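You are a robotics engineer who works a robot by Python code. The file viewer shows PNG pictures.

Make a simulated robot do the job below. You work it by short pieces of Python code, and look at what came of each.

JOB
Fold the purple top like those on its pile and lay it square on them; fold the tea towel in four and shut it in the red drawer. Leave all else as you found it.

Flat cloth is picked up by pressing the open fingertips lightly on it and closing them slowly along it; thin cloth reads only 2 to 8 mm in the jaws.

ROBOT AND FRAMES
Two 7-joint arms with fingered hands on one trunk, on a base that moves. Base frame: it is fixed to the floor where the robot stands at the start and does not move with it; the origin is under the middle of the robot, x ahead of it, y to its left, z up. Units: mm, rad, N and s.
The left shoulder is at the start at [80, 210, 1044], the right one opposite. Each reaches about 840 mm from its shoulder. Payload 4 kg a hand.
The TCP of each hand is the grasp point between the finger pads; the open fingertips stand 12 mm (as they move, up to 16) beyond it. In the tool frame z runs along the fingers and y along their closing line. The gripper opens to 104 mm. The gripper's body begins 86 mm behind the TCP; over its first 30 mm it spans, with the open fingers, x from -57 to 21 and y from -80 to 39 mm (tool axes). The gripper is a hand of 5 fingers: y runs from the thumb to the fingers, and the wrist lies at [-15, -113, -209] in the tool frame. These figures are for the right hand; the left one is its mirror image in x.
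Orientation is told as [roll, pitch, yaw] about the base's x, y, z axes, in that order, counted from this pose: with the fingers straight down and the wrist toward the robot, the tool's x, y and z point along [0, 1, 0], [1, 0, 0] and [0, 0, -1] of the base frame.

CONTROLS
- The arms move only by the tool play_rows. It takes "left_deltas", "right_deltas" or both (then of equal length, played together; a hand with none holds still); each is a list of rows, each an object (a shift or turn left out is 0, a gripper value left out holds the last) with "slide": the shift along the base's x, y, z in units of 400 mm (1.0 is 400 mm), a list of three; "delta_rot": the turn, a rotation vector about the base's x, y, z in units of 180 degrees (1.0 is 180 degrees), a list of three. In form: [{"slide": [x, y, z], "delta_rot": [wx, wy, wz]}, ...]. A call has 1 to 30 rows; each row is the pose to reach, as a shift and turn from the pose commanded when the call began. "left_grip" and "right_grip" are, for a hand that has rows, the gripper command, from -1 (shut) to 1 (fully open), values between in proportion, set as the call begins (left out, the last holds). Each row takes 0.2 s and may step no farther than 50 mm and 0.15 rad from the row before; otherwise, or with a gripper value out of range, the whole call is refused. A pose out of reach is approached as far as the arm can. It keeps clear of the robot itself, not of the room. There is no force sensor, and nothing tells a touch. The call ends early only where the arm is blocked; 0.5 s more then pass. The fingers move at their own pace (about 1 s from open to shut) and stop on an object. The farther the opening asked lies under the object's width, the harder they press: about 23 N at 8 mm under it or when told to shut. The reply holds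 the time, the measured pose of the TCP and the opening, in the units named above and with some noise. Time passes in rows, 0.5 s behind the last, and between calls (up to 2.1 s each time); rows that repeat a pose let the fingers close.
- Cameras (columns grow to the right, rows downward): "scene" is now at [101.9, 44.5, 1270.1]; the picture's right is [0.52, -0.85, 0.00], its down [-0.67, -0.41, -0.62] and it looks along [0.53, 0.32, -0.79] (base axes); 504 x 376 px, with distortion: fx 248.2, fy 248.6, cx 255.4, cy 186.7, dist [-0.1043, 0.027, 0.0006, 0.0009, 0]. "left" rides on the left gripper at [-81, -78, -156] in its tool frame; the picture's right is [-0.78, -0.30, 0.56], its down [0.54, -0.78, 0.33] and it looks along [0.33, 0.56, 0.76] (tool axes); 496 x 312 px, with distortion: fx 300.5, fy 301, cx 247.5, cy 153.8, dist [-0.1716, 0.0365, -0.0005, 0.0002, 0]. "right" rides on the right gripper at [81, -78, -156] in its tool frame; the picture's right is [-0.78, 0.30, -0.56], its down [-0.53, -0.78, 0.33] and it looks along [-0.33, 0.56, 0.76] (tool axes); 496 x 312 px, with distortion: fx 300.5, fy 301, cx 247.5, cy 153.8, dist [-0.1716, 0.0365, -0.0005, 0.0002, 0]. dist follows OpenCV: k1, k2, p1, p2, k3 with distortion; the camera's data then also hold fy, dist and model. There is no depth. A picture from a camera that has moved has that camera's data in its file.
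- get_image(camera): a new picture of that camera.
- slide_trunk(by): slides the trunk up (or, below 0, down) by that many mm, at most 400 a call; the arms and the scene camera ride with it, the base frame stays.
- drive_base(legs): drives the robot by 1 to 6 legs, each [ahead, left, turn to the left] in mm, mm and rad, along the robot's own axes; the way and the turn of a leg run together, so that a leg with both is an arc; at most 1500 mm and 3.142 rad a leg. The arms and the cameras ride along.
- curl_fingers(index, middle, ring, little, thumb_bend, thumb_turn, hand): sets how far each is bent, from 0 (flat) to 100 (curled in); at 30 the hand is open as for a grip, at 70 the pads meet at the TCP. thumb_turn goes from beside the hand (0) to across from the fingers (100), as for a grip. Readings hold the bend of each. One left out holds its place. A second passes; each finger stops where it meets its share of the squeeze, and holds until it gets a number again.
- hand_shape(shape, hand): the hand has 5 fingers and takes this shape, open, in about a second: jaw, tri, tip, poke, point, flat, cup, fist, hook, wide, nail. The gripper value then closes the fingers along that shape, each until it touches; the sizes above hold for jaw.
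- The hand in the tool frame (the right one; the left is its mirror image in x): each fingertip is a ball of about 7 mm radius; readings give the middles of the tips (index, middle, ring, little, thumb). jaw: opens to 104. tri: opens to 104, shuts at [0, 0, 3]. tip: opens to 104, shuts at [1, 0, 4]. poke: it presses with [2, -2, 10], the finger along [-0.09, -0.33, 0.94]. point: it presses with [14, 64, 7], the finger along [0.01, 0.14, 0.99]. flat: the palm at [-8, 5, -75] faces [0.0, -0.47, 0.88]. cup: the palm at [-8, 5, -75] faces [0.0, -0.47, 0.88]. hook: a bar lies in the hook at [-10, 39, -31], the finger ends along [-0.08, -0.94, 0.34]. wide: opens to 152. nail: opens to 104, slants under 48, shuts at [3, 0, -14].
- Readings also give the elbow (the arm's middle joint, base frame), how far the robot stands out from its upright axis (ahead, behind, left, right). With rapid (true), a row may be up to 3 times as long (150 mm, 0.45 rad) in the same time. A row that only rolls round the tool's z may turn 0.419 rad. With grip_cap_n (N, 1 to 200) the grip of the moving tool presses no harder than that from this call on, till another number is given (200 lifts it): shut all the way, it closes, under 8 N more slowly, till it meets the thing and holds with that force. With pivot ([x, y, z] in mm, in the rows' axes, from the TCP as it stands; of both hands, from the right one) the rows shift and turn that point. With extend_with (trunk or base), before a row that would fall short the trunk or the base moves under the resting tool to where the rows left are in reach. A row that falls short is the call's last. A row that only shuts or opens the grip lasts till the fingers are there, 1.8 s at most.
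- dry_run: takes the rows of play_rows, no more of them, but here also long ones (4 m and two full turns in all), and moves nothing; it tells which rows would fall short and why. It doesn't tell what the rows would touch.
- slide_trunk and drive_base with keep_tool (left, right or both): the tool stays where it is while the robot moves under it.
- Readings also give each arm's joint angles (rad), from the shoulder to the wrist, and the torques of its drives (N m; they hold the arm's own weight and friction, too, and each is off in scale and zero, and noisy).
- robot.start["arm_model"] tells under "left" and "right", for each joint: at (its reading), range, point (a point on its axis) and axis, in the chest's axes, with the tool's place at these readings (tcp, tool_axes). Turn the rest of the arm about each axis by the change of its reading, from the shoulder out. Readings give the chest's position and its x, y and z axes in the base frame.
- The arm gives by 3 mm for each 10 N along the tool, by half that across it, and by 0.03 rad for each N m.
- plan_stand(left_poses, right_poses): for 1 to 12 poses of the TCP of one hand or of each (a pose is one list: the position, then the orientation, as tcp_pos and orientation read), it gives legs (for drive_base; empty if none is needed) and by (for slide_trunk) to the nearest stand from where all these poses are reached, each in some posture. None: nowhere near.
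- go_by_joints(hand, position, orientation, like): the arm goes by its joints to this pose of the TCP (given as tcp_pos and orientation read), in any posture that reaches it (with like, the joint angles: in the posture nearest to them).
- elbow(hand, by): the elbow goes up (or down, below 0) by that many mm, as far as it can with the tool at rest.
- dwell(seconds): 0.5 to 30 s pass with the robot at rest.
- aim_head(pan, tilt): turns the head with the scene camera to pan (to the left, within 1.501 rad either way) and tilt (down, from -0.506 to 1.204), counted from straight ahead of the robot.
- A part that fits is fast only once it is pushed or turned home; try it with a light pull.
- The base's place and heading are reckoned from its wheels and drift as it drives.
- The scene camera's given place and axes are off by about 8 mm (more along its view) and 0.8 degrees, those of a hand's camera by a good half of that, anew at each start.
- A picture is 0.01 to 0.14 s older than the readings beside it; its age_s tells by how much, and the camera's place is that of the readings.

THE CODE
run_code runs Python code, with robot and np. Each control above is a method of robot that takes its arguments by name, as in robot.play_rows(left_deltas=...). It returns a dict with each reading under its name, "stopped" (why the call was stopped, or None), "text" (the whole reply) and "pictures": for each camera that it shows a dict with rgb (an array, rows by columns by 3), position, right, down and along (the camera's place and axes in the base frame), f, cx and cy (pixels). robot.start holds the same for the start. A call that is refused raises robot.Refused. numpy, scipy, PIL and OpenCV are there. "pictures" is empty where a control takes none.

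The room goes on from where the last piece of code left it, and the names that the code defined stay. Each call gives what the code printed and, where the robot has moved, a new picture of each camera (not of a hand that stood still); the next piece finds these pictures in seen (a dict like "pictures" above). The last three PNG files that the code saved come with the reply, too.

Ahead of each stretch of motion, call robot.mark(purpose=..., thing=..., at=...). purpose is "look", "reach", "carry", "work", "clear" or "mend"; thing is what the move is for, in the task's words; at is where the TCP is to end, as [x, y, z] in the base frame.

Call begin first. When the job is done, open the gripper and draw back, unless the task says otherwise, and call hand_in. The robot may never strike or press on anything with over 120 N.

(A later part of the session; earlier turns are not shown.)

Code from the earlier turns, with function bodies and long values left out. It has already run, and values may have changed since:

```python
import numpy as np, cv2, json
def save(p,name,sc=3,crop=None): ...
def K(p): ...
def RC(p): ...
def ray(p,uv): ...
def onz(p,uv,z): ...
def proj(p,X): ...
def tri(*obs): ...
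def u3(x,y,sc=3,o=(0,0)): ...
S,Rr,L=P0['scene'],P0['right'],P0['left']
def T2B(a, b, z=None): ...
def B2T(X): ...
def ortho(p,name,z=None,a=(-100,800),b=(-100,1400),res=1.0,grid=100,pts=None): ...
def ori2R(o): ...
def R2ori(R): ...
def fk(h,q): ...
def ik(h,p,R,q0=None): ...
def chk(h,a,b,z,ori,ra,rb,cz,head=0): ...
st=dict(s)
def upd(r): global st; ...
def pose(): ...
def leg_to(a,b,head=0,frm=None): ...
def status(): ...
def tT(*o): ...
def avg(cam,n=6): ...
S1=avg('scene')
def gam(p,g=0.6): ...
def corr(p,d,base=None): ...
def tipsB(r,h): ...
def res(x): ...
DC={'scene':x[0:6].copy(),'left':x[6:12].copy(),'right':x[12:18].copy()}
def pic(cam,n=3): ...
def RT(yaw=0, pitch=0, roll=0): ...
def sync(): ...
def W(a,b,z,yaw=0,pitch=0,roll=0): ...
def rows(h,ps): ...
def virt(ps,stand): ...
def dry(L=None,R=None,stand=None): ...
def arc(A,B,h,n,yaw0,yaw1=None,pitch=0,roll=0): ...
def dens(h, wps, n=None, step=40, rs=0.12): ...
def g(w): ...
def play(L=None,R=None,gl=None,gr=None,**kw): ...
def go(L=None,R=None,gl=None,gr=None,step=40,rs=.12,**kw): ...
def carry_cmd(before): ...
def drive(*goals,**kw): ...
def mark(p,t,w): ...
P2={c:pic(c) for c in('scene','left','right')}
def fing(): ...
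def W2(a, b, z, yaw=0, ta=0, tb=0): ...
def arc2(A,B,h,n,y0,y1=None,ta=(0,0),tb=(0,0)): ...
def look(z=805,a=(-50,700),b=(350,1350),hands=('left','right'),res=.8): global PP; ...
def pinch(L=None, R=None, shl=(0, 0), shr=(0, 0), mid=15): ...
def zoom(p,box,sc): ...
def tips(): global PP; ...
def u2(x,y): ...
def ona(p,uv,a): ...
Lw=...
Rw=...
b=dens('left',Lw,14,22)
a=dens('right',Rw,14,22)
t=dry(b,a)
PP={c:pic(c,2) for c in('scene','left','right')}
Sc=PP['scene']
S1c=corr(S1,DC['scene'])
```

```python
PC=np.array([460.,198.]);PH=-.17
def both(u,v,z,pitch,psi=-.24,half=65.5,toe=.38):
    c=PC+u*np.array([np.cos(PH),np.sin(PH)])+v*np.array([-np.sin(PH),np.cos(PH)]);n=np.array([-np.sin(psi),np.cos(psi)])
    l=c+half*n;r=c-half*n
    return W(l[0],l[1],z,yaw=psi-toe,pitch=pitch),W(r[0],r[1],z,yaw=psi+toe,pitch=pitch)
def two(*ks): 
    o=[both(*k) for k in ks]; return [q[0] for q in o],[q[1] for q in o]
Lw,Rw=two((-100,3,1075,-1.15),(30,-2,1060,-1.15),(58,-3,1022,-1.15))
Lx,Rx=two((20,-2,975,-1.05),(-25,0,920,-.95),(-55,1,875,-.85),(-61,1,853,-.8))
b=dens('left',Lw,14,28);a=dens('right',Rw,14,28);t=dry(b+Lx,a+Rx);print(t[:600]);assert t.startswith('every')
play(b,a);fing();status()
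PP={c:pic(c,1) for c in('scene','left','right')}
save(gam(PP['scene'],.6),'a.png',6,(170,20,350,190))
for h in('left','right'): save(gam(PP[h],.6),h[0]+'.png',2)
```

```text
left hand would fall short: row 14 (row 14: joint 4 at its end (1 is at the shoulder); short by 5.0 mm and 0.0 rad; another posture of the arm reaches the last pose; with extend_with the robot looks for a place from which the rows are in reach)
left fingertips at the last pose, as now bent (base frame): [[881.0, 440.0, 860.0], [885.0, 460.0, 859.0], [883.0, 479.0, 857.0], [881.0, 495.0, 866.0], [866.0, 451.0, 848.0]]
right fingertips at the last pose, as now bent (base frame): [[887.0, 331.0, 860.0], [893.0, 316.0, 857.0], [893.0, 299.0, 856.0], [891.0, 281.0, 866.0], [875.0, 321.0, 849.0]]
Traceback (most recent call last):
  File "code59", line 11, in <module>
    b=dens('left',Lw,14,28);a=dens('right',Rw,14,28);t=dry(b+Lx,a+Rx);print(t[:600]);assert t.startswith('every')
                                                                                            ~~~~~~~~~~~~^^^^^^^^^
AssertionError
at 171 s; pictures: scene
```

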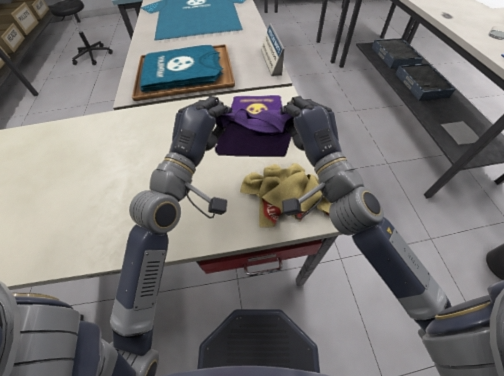

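```python
drive((-293,343,-.19))
b=dens('left',Lw,14,28);a=dens('right',Rw,14,28);t=dry(b+Lx,a+Rx);print(t[:100]);assert t.startswith('every')
play(b,a);fing();status()
PP={c:pic(c,1) for c in('scene','left','right')}
save(gam(PP['scene'],.6),'a.png',6,(170,20,350,190))
for h in('left','right'): save(gam(PP[h],.6),h[0]+'.png',2)
```

```text
every row is in reach
left fingertips at the last pose, as now bent (base frame): [[882.0, 439.0, 86
left 5.6 [[536.0, 236.0, 1033.0], [546.0, 252.0, 1029.0], [551.0, 270.0, 1024.0], [551.0, 288.0, 1032.0], [529.0, 246.0, 1015.0]] dz -0.5 tq [0.1, 17.9, -1.26, 5.24, 0.82, -0.77, -0.05]
right 3.6 [[508.0, 128.0, 1030.0], [510.0, 111.0, 1028.0], [507.0, 95.0, 1024.0], [497.0, 78.0, 1030.0], [498.0, 122.0, 1016.0]] dz -0.8 tq [0.2, 15.26, -3.08, 4.89, 0.49, -0.6, 0.22]
t 178.6 robot [-293.006  346.661   -0.189] chest z 1193.1 out [851.0, 270.0, 291.0, 294.0]
left [ 532.8  247.9 1021.5] [-0.012 -1.147 -0.611] w 5.6 elb [  45.  398. 1043.] q [-0.3   1.07  0.99  0.54  1.32 -0.69 -2.13]
right [ 500.2  122.5 1021.2] [ 0.001 -1.149  0.139] w 3.6 elb [ -16.  186. 1019.] q [-0.38  0.99  0.9   0.69  1.45 -0.57 -2.14]
at 179 s; pictures: scene, right, left, a.png, l.png, r.png
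```

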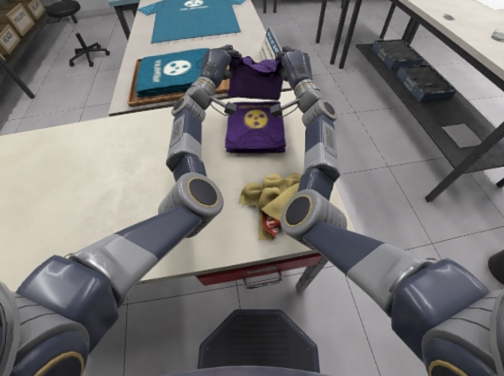

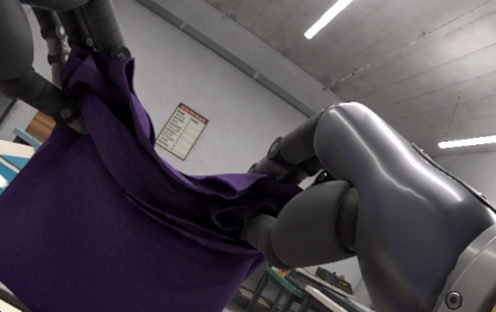

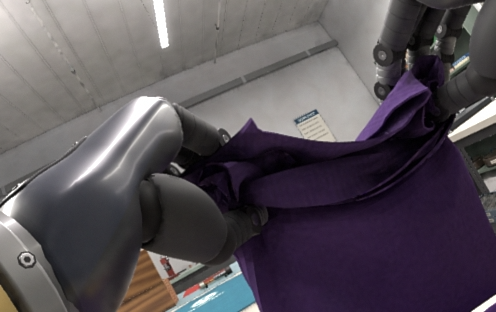

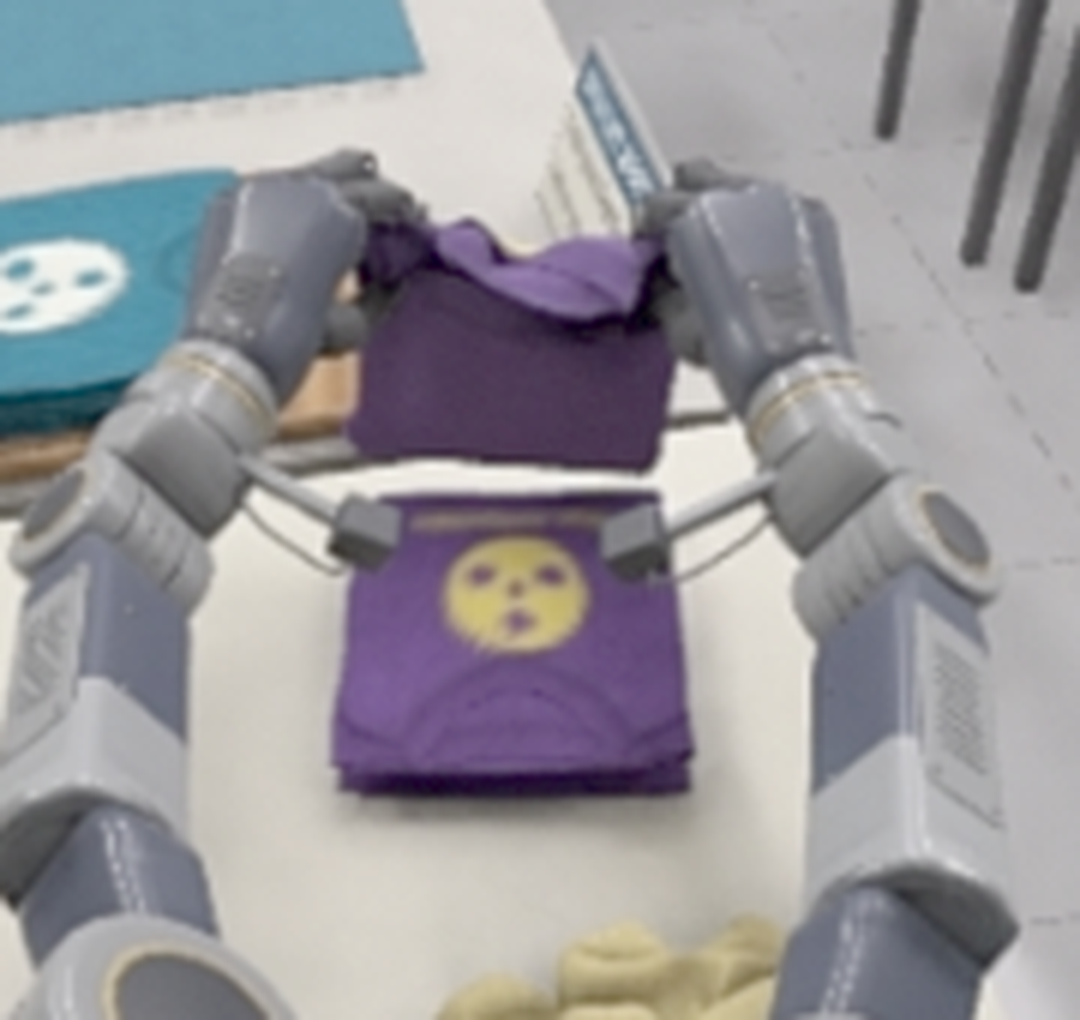

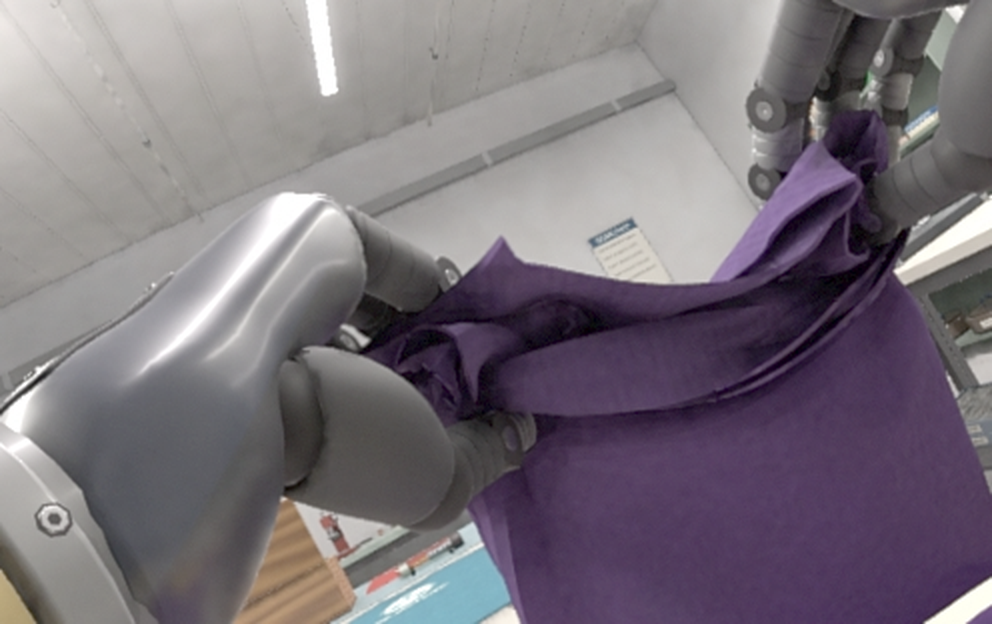

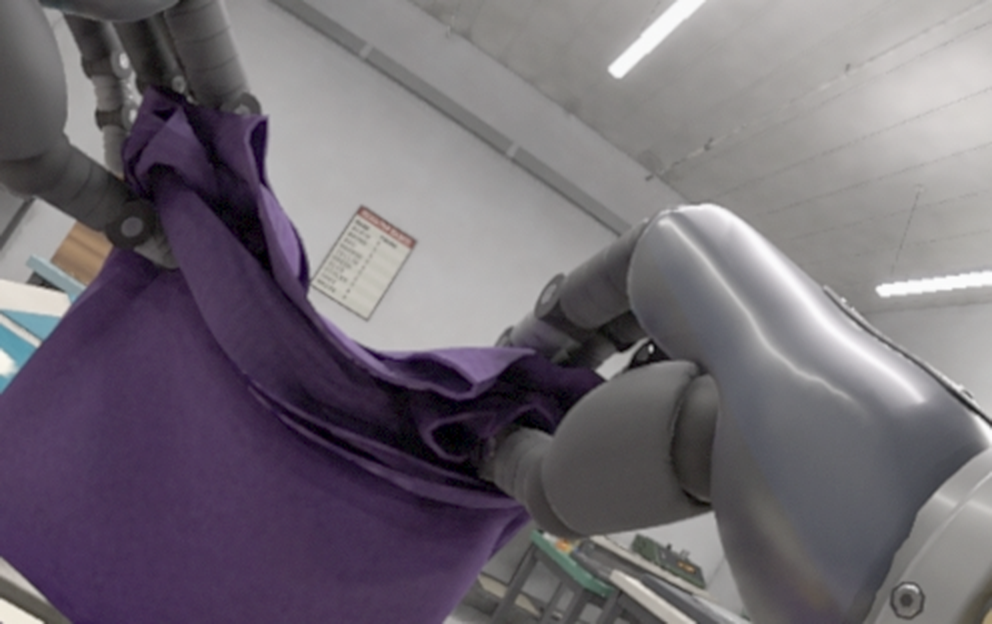

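```python
Lx,Rx=two((50,-8,1005,-1.15),(18,-7,970,-1.08),(-22,-4,922,-.97),(-50,-2,880,-.87),(-56,-1,866,-.83))
b=dens('left',Lx,12,20);a=dens('right',Rx,12,20)
mark('carry','purple top',Rx[-1])
play(b,a);fing()
PP={c:pic(c,1) for c in('scene','left','right')}
save(gam(PP['scene'],.6),'a.png',6,(170,40,350,200))
for h in('left','right'): save(gam(PP[h],.6),h[0]+'.png',2)
```

```text
left 4.8 [[425.0, 258.0, 881.0], [434.0, 275.0, 878.0], [438.0, 293.0, 874.0], [439.0, 310.0, 884.0], [414.0, 272.0, 866.0]] dz 6.8 tq [0.44, 6.85, -0.31, 3.4, -0.34, 0.03, -0.32]
right 2.7 [[398.0, 146.0, 878.0], [400.0, 131.0, 875.0], [395.0, 115.0, 873.0], [388.0, 98.0, 883.0], [385.0, 142.0, 865.0]] dz 5.0 tq [-0.73, 4.87, -1.9, 1.65, -0.53, -0.05, 0.04]
at 182 s; pictures: scene, right, left, a.png, l.png, r.png
```

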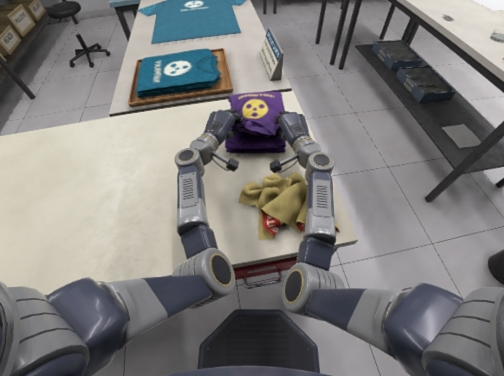

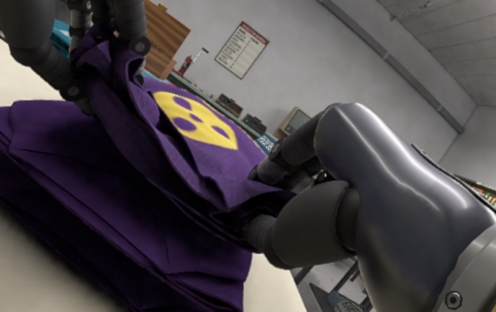

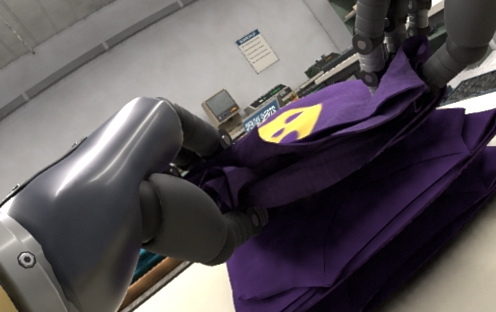

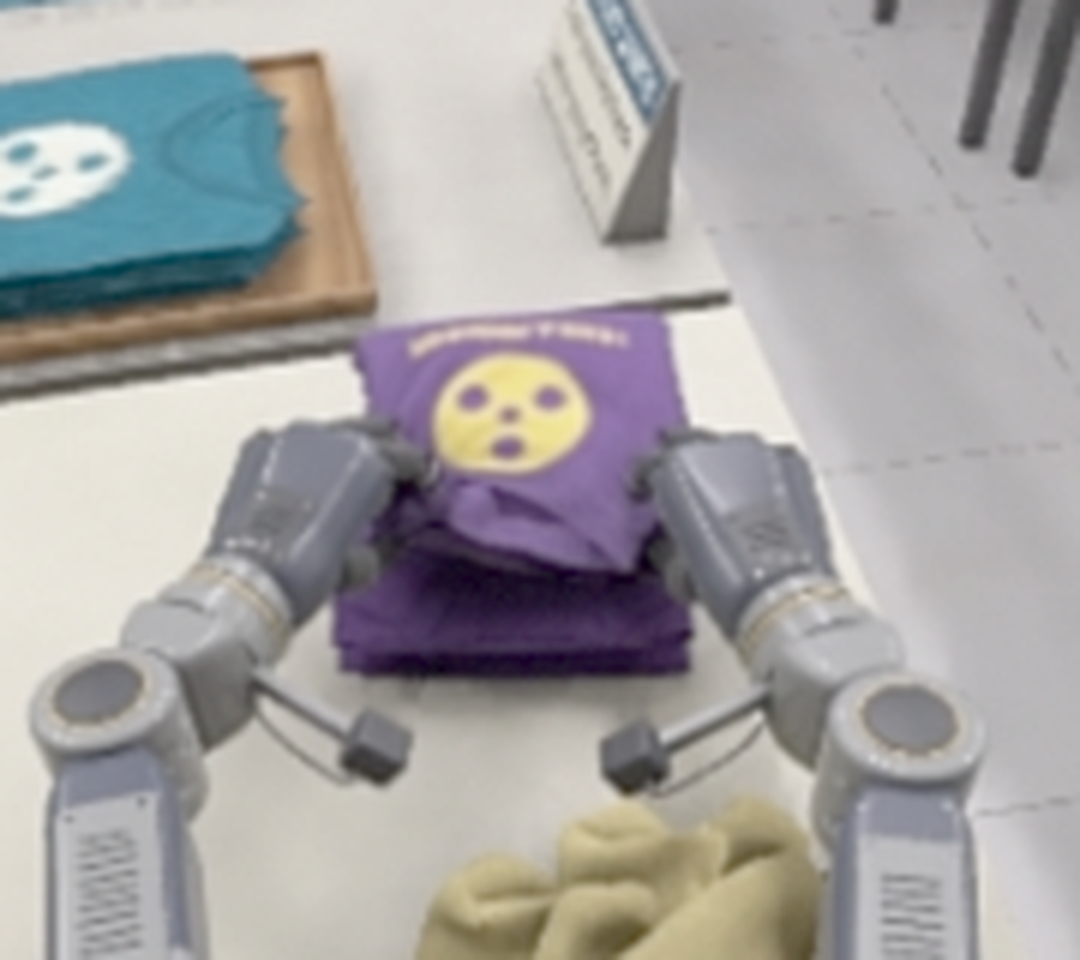

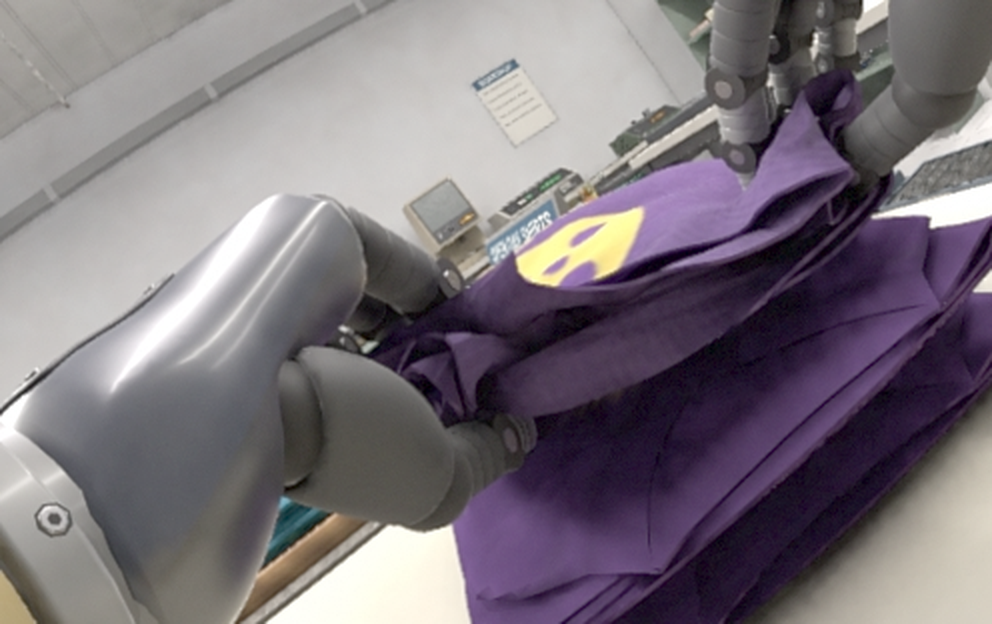

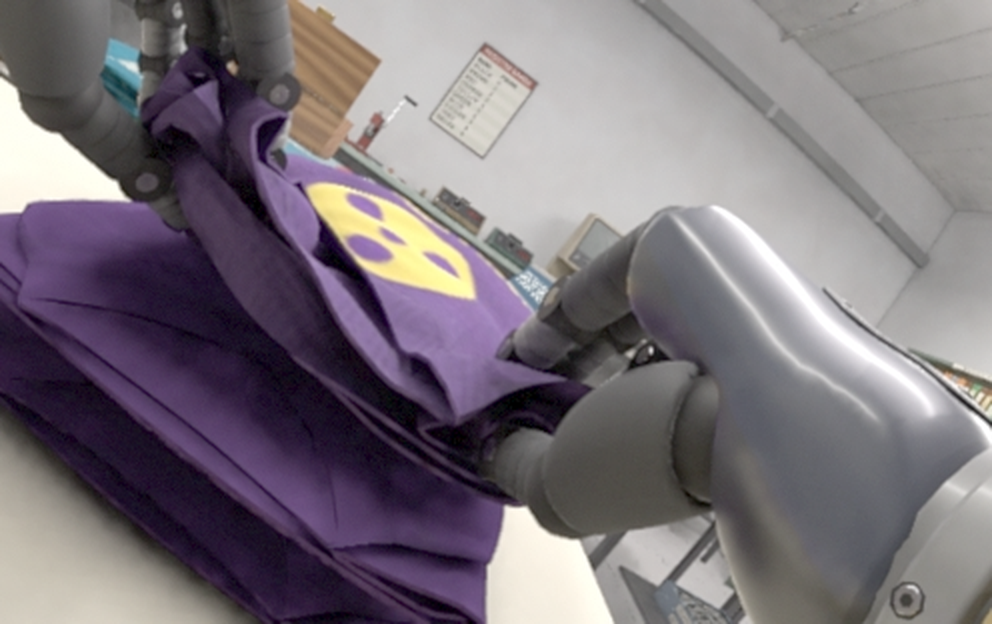

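```python
def toP(X):
    t=B2T(X) if len(X)==3 and not isinstance(X,list) else np.array(X);d=t[:2]-PC
    return np.array([d@[np.cos(PH),np.sin(PH)],d@[-np.sin(PH),np.cos(PH)],t[2]]).round(1)
Sc,Lc,Rc=PP['scene'],PP['left'],PP['right']
def s6(x,y): return u3(x,y,6,(170,40))
def tP(*o):
    X,e=tri(*o);return toP(X),np.round(e,1)
print('logo',tP((Sc,s6(512,415)),(Rc,u2(392,237))))
print('neckR',tP((Lc,u2(852,178)),(Rc,u2(458,418)),(Sc,s6(628,572))))
print('pile neckL',tP((Lc,u2(655,572)),(Rc,u2(20,302))))
print('pile neckR',tP((Lc,u2(940,308)),(Rc,u2(333,550))))
for z in(870,885): print(z,'far',toP(onz(Sc,s6(357,338),z)),toP(onz(Sc,s6(667,313),z)))
print('pile near',toP(onz(Sc,s6(333,645),825)),toP(onz(Sc,s6(692,635),825)),toP(onz(Sc,s6(340,672),802)),toP(onz(Sc,s6(690,672),802)))
for h in('left','right'): print(toP(np.array(st[h+'_tcp_pos'])),B2T(st[h+'_elbow']).round())
```

```text
logo (array([ -0.3,   7. , 893.3]), array([0.7, 0.7]))
neckR (array([-103.3,  -51. ,  875.3]), array([0.8, 0.9, 0.9]))
pile neckL (array([-116.6,   57.2,  834.8]), array([1., 1.]))
pile neckR (array([-114.7,  -45.3,  834.3]), array([0.9, 0.9]))
870 far [105.2  98.1 870. ] [123.3 -90.3 870. ]
885 far [ 84.4  95.7 885. ] [102.  -87.5 885. ]
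pile near [-103.7  106.4  825. ] [-102.5  -88.7  825. ] [-102.8  105.1  802. ] [-108.7  -89.   802. ]
[-53.1  65.8 872.8] [-63. 401. 951.]
[-61.8 -67.5 871. ] [-121.  202.  938.]
at 182 s; pictures: none, as the robot has not moved
```

```python
Lx,Rx=two((-58,7,870,-.85,-.27,68))
go(Lx,Rx,step=5)
Lx,Rx=two((-56,7,876,-.85,-.27,68))
play(Lx,Rx,gl=26,gr=26)
mark('clear','purple top',both(-190,7,960,-.6,-.24,130)[1])
Lx,Rx=two((-80,7,884,-.85,-.27,77),(-115,7,900,-.85,-.27,90),(-150,7,925,-.8,-.25,105))
go(Lx,Rx,step=14)
fing()
PP={c:pic(c,2) for c in('scene','left','right')}
save(gam(PP['scene'],.6),'a.png',6,(170,40,350,200))
for h in('left','right'): save(gam(PP[h],.6),h[0]+'.png',2)
```

```text
left 27.0 [[350.0, 317.0, 937.0], [360.0, 330.0, 936.0], [367.0, 347.0, 939.0], [370.0, 363.0, 949.0], [331.0, 339.0, 907.0]] dz -0.4 tq [0.25, 8.3, -1.42, 6.24, 1.02, 0.48, -0.13]
right 26.2 [[302.0, 137.0, 936.0], [304.0, 119.0, 935.0], [303.0, 102.0, 938.0], [297.0, 86.0, 948.0], [273.0, 128.0, 907.0]] dz -1.0 tq [0.17, 5.96, -2.61, 5.67, 0.63, 0.81, 0.08]
at 186 s; pictures: scene, right, left, a.png, l.png, r.png
```

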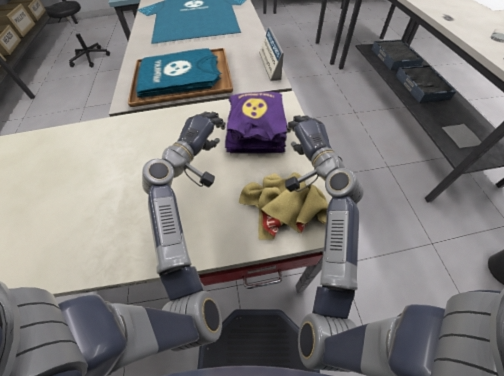

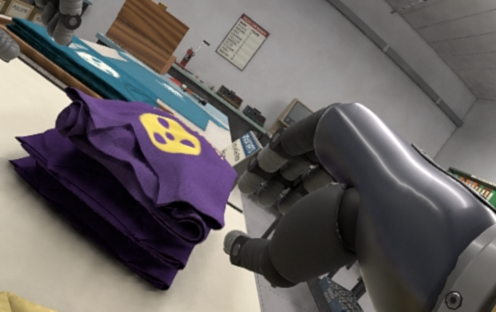

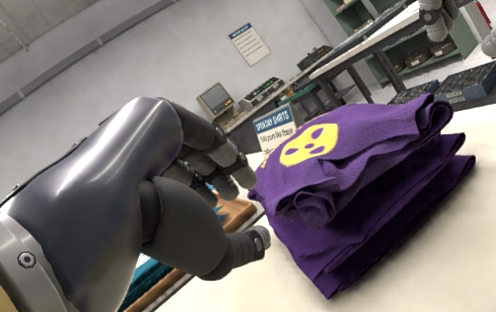

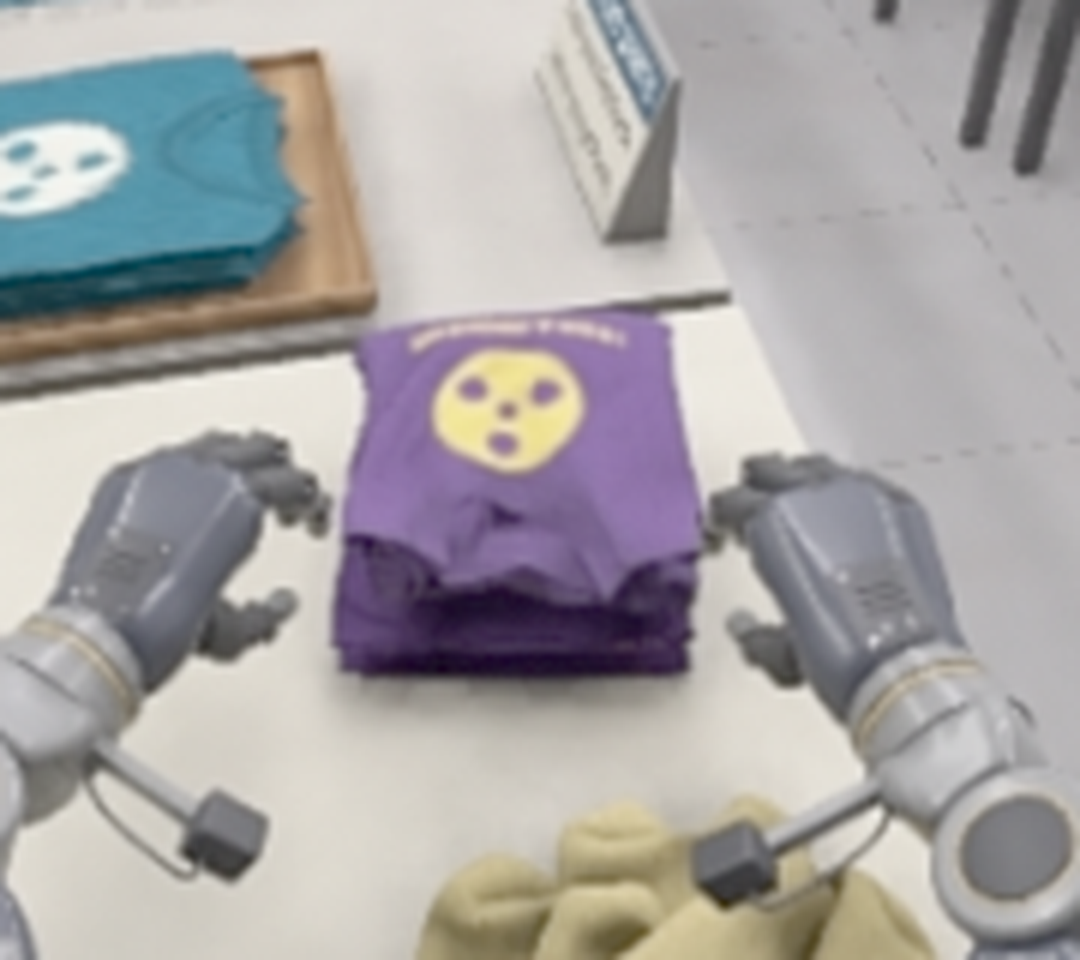

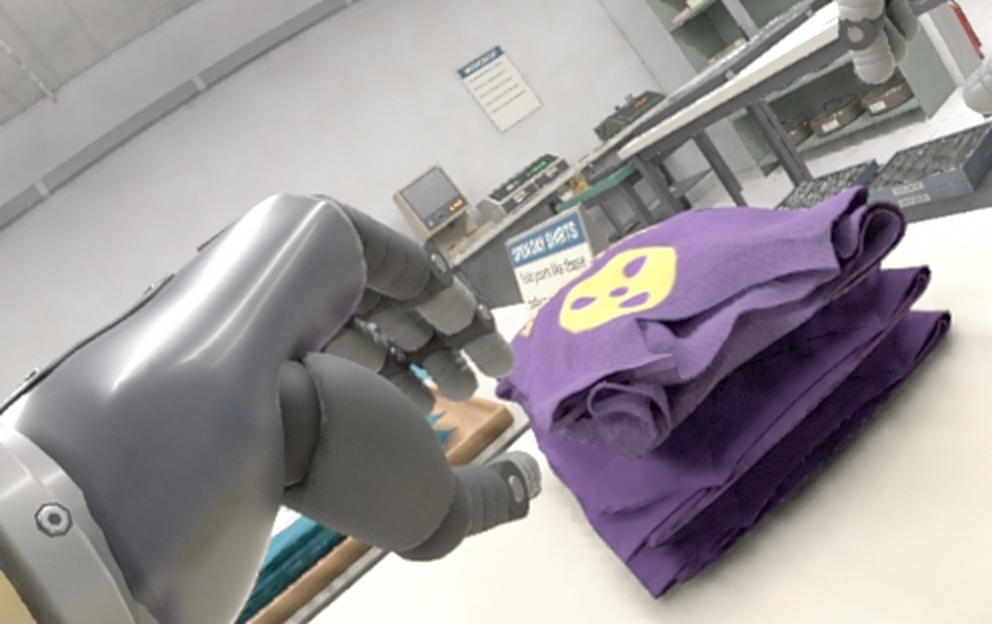

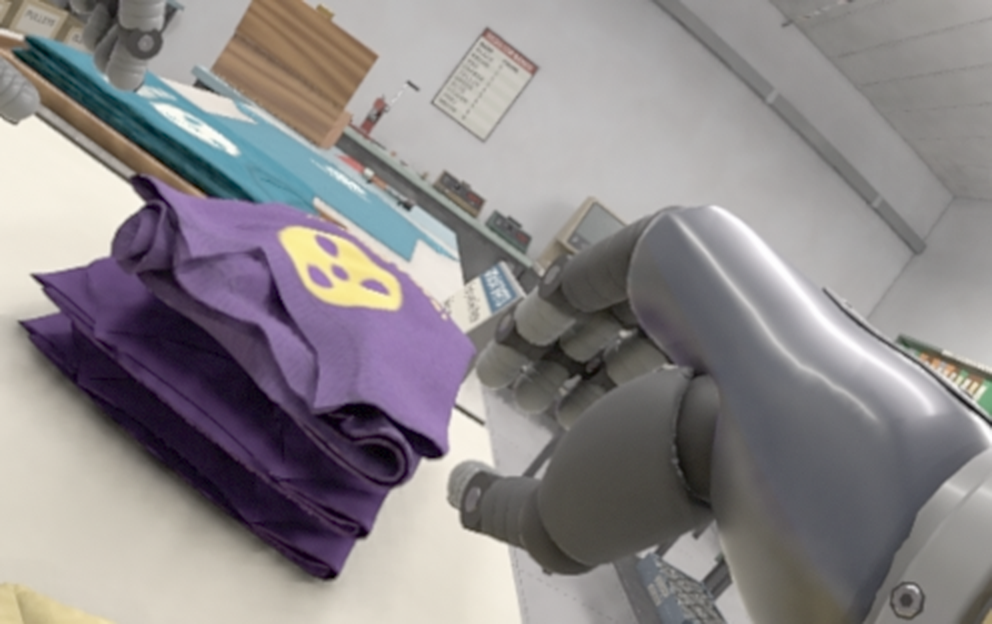

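```python
Sc,Lc,Rc=PP['scene'],PP['left'],PP['right']
print('logo',tP((Sc,s6(508,411)),(Rc,u2(340,273)),(Lc,u2(617,293))))
print('shL',tP((Lc,u2(552,430)),(Rc,u2(133,179)),(Sc,s6(345,535))))
print('shR',tP((Lc,u2(866,189)),(Rc,u2(445,456)),(Sc,s6(702,548))))
print('neckR',tP((Lc,u2(842,270)),(Rc,u2(310,410)),(Sc,s6(607,603))))
print('neckL',tP((Lc,u2(672,357)),(Rc,u2(188,265))))
print('hemL',tP((Lc,u2(640,457)),(Rc,u2(118,262))),'hemR',tP((Lc,u2(904,222)),(Rc,u2(400,485))))
print('pile1 L',tP((Lc,u2(642,548)),(Rc,u2(35,275))),'R',tP((Lc,u2(928,268)),(Rc,u2(362,537))))
print('pile0 L',tP((Lc,u2(657,597)),(Rc,u2(20,322))),'R',tP((Lc,u2(950,314)),(Rc,u2(333,579))))
print('farL',tP((Sc,s6(355,348)),(Lc,u2(497,390))),'farR',tP((Sc,s6(670,322)),(Rc,u2(474,348))))
```

```text
logo (array([  5.5,   9.4, 892.9]), array([1.3, 0.5, 1.3]))
shL (array([-88.7,  95.7, 890.2]), array([2. , 1.5, 1.9]))
shR (array([-92.2, -93.3, 878.6]), array([0.5, 2.9, 3.4]))
neckR (array([-119.6,  -38.8,  870. ]), array([0.8, 0.6, 1.2]))
neckL (array([-106.6,   41.6,  884.5]), array([1.7, 1.7]))
hemL (array([-99.8,  75.4, 859.2]), array([0.5, 0.5])) hemR (array([-111.7,  -86.6,  862.8]), array([0.8, 0.8]))
pile1 L (array([-116.5,   99.1,  836.4]), array([0.2, 0.2])) R (array([-111.7,  -87.2,  834.5]), array([1.3, 1.3]))
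pile0 L (array([-101.4,  106. ,  802. ]), array([0., 0.])) R (array([-109.4,  -88.7,  806.2]), array([0.9, 0.9]))
farL (array([ 92.9,  98.1, 871.4]), array([0.4, 0.4])) farR (array([ 87.3, -86.7, 888.7]), array([0.9, 0.9]))
at 186 s; pictures: none, as the robot has not moved
```

```python
Lx,Rx=two((-110,4,925,-.7,-.2,75),(-88,3,905,-.65,-.18,68),(-88,3,870,-.65,-.18,68))
mark('work','purple top',Rx[-1])
go(Lx,Rx,gl=8,gr=8,step=14);fing()
Lx,Rx=two((-90,3,905,-.65,-.18,68),(-120,3,950,-.6,-.18,100),(-170,20,985,-.45,-.18,190))
mark('clear','purple top',Rx[-1])
go(Lx,Rx,step=25)
PP={c:pic(c,3) for c in('scene','left','right')}
save(gam(PP['scene'],.7),'a.png',6,(170,70,360,260))
for h in('left','right'): save(gam(PP[h],.6),h[0]+'.png',2)
```

```text
left 9.9 [[390.0, 274.0, 879.0], [399.0, 289.0, 880.0], [406.0, 304.0, 884.0], [409.0, 320.0, 893.0], [379.0, 286.0, 873.0]] dz 6.0 tq [0.51, 7.65, -0.6, 2.88, -0.27, 0.13, -0.23]
right 8.1 [[368.0, 157.0, 877.0], [370.0, 140.0, 877.0], [373.0, 123.0, 881.0], [370.0, 108.0, 892.0], [354.0, 148.0, 869.0]] dz 3.7 tq [0.11, 8.05, -2.91, 1.71, -0.22, 0.14, 0.06]
at 191 s; pictures: scene, right, left, a.png, l.png, r.png
```

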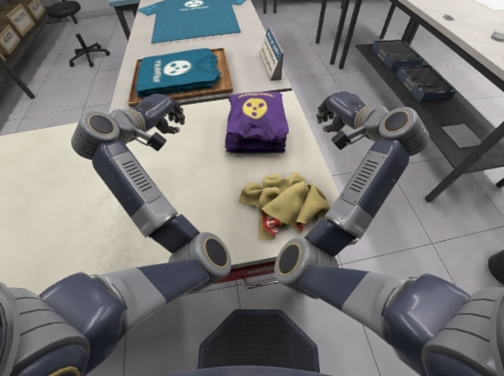

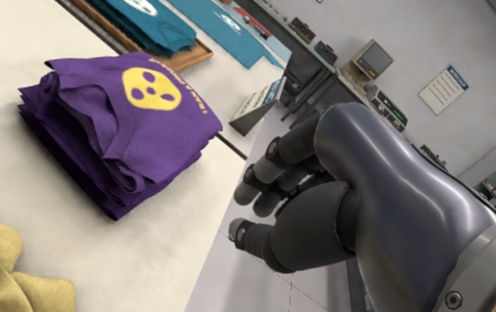

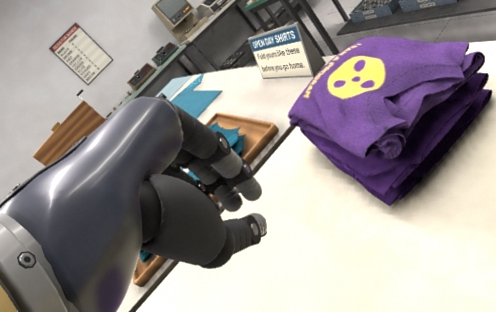

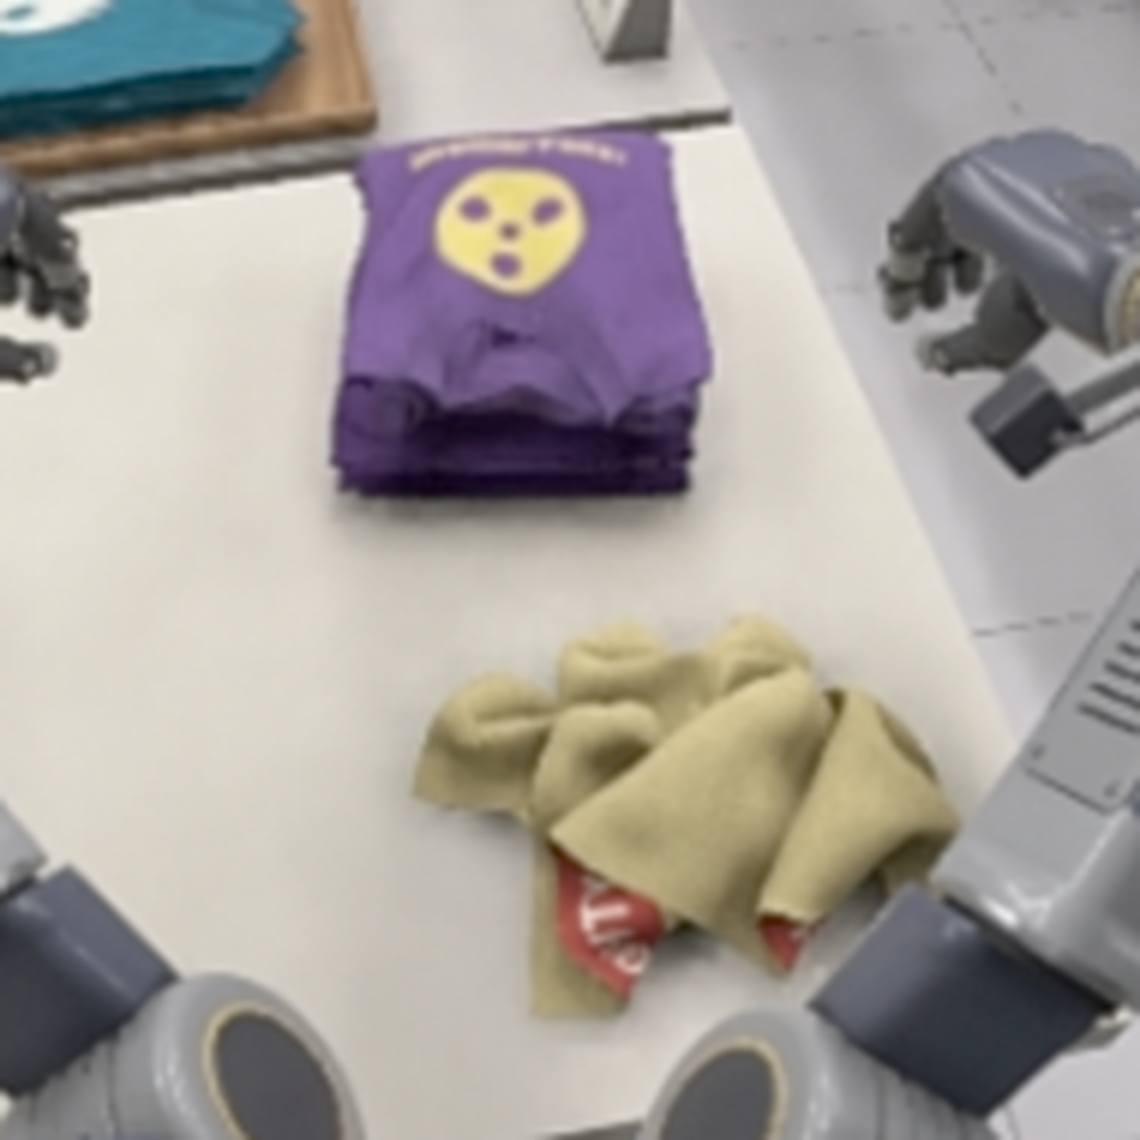

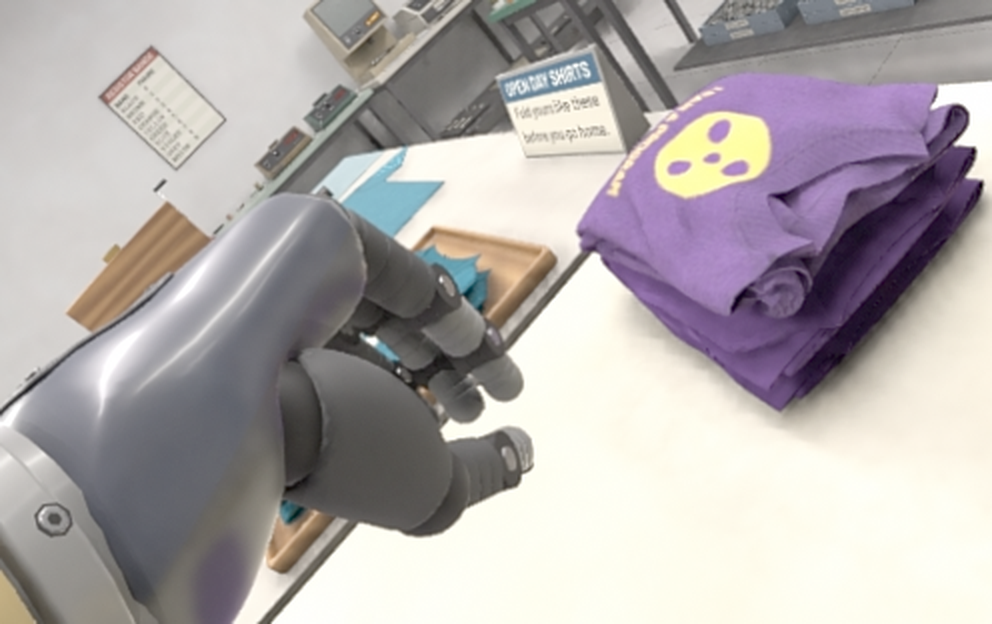

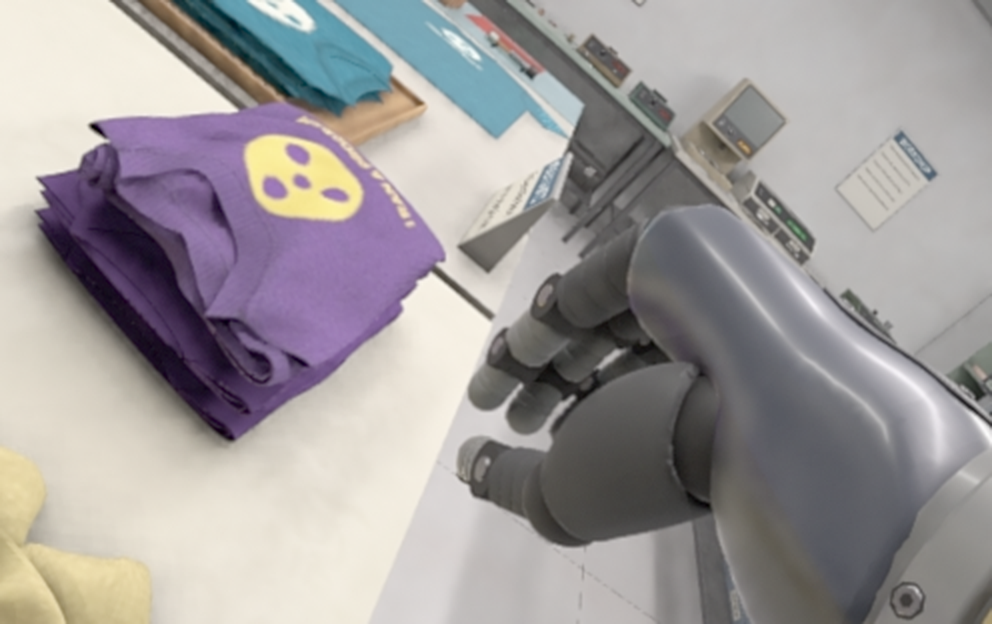

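```python
mark('reach','tea towel',W(150,330,920))
drive((-400,230,0))
Lw=[W(150,380,950,yaw=-.9,pitch=-.05)];Rw=[W(90,10,950,yaw=.75,pitch=-.05)]
b=dens('left',Lw,10);a=dens('right',Rw,10);t=dry(b,a);print(t[:400]);assert t.startswith('every')
play(b,a,gl=34,gr=34);status()
PP={c:pic(c,3) for c in('scene','left','right')}
ortho(gam(PP['scene'],.8),'o.png',z=815,a=(-20,320),b=(-20,380),grid=50,res=.4)
for h in('left','right'): save(gam(PP[h],.9),h[0]+'.png',3)
```

```text
every row is in reach
left fingertips at the last pose, as now bent (base frame): [[593.0, 467.0, 947.0], [603.0, 481.0, 947.0], [613.0, 495.0, 950.0], [623.0, 506.0, 963.0], [578.0, 485.0, 947.0]]
right fingertips at the last pose, as now bent (base frame): [[636.0, 121.0, 946.0], [651.0, 113.0, 946.0], [666.0, 105.0, 950.0], [679.0, 99.0, 962.0], [629.0, 99.0, 946.0]]
t 195.5 robot [-396.711  228.898    0.001] chest z 1193.2 out [615.0, 270.0, 318.0, 364.0]
left [150.  380.8 950.4] [-0.002 -0.052 -0.895] w 33.6 elb [-123.  351.  979.] q [-0.35  0.83  0.72  1.54  0.13 -1.92 -1.1 ]
right [ 88.1  12.5 949.4] [ 0.002 -0.049  0.75 ] w 31.8 elb [-164.   41.  939.] q [-0.1   0.61  0.52  1.8   0.37 -2.   -0.92]
at 196 s; pictures: scene, right, left, o.png, l.png, r.png
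```

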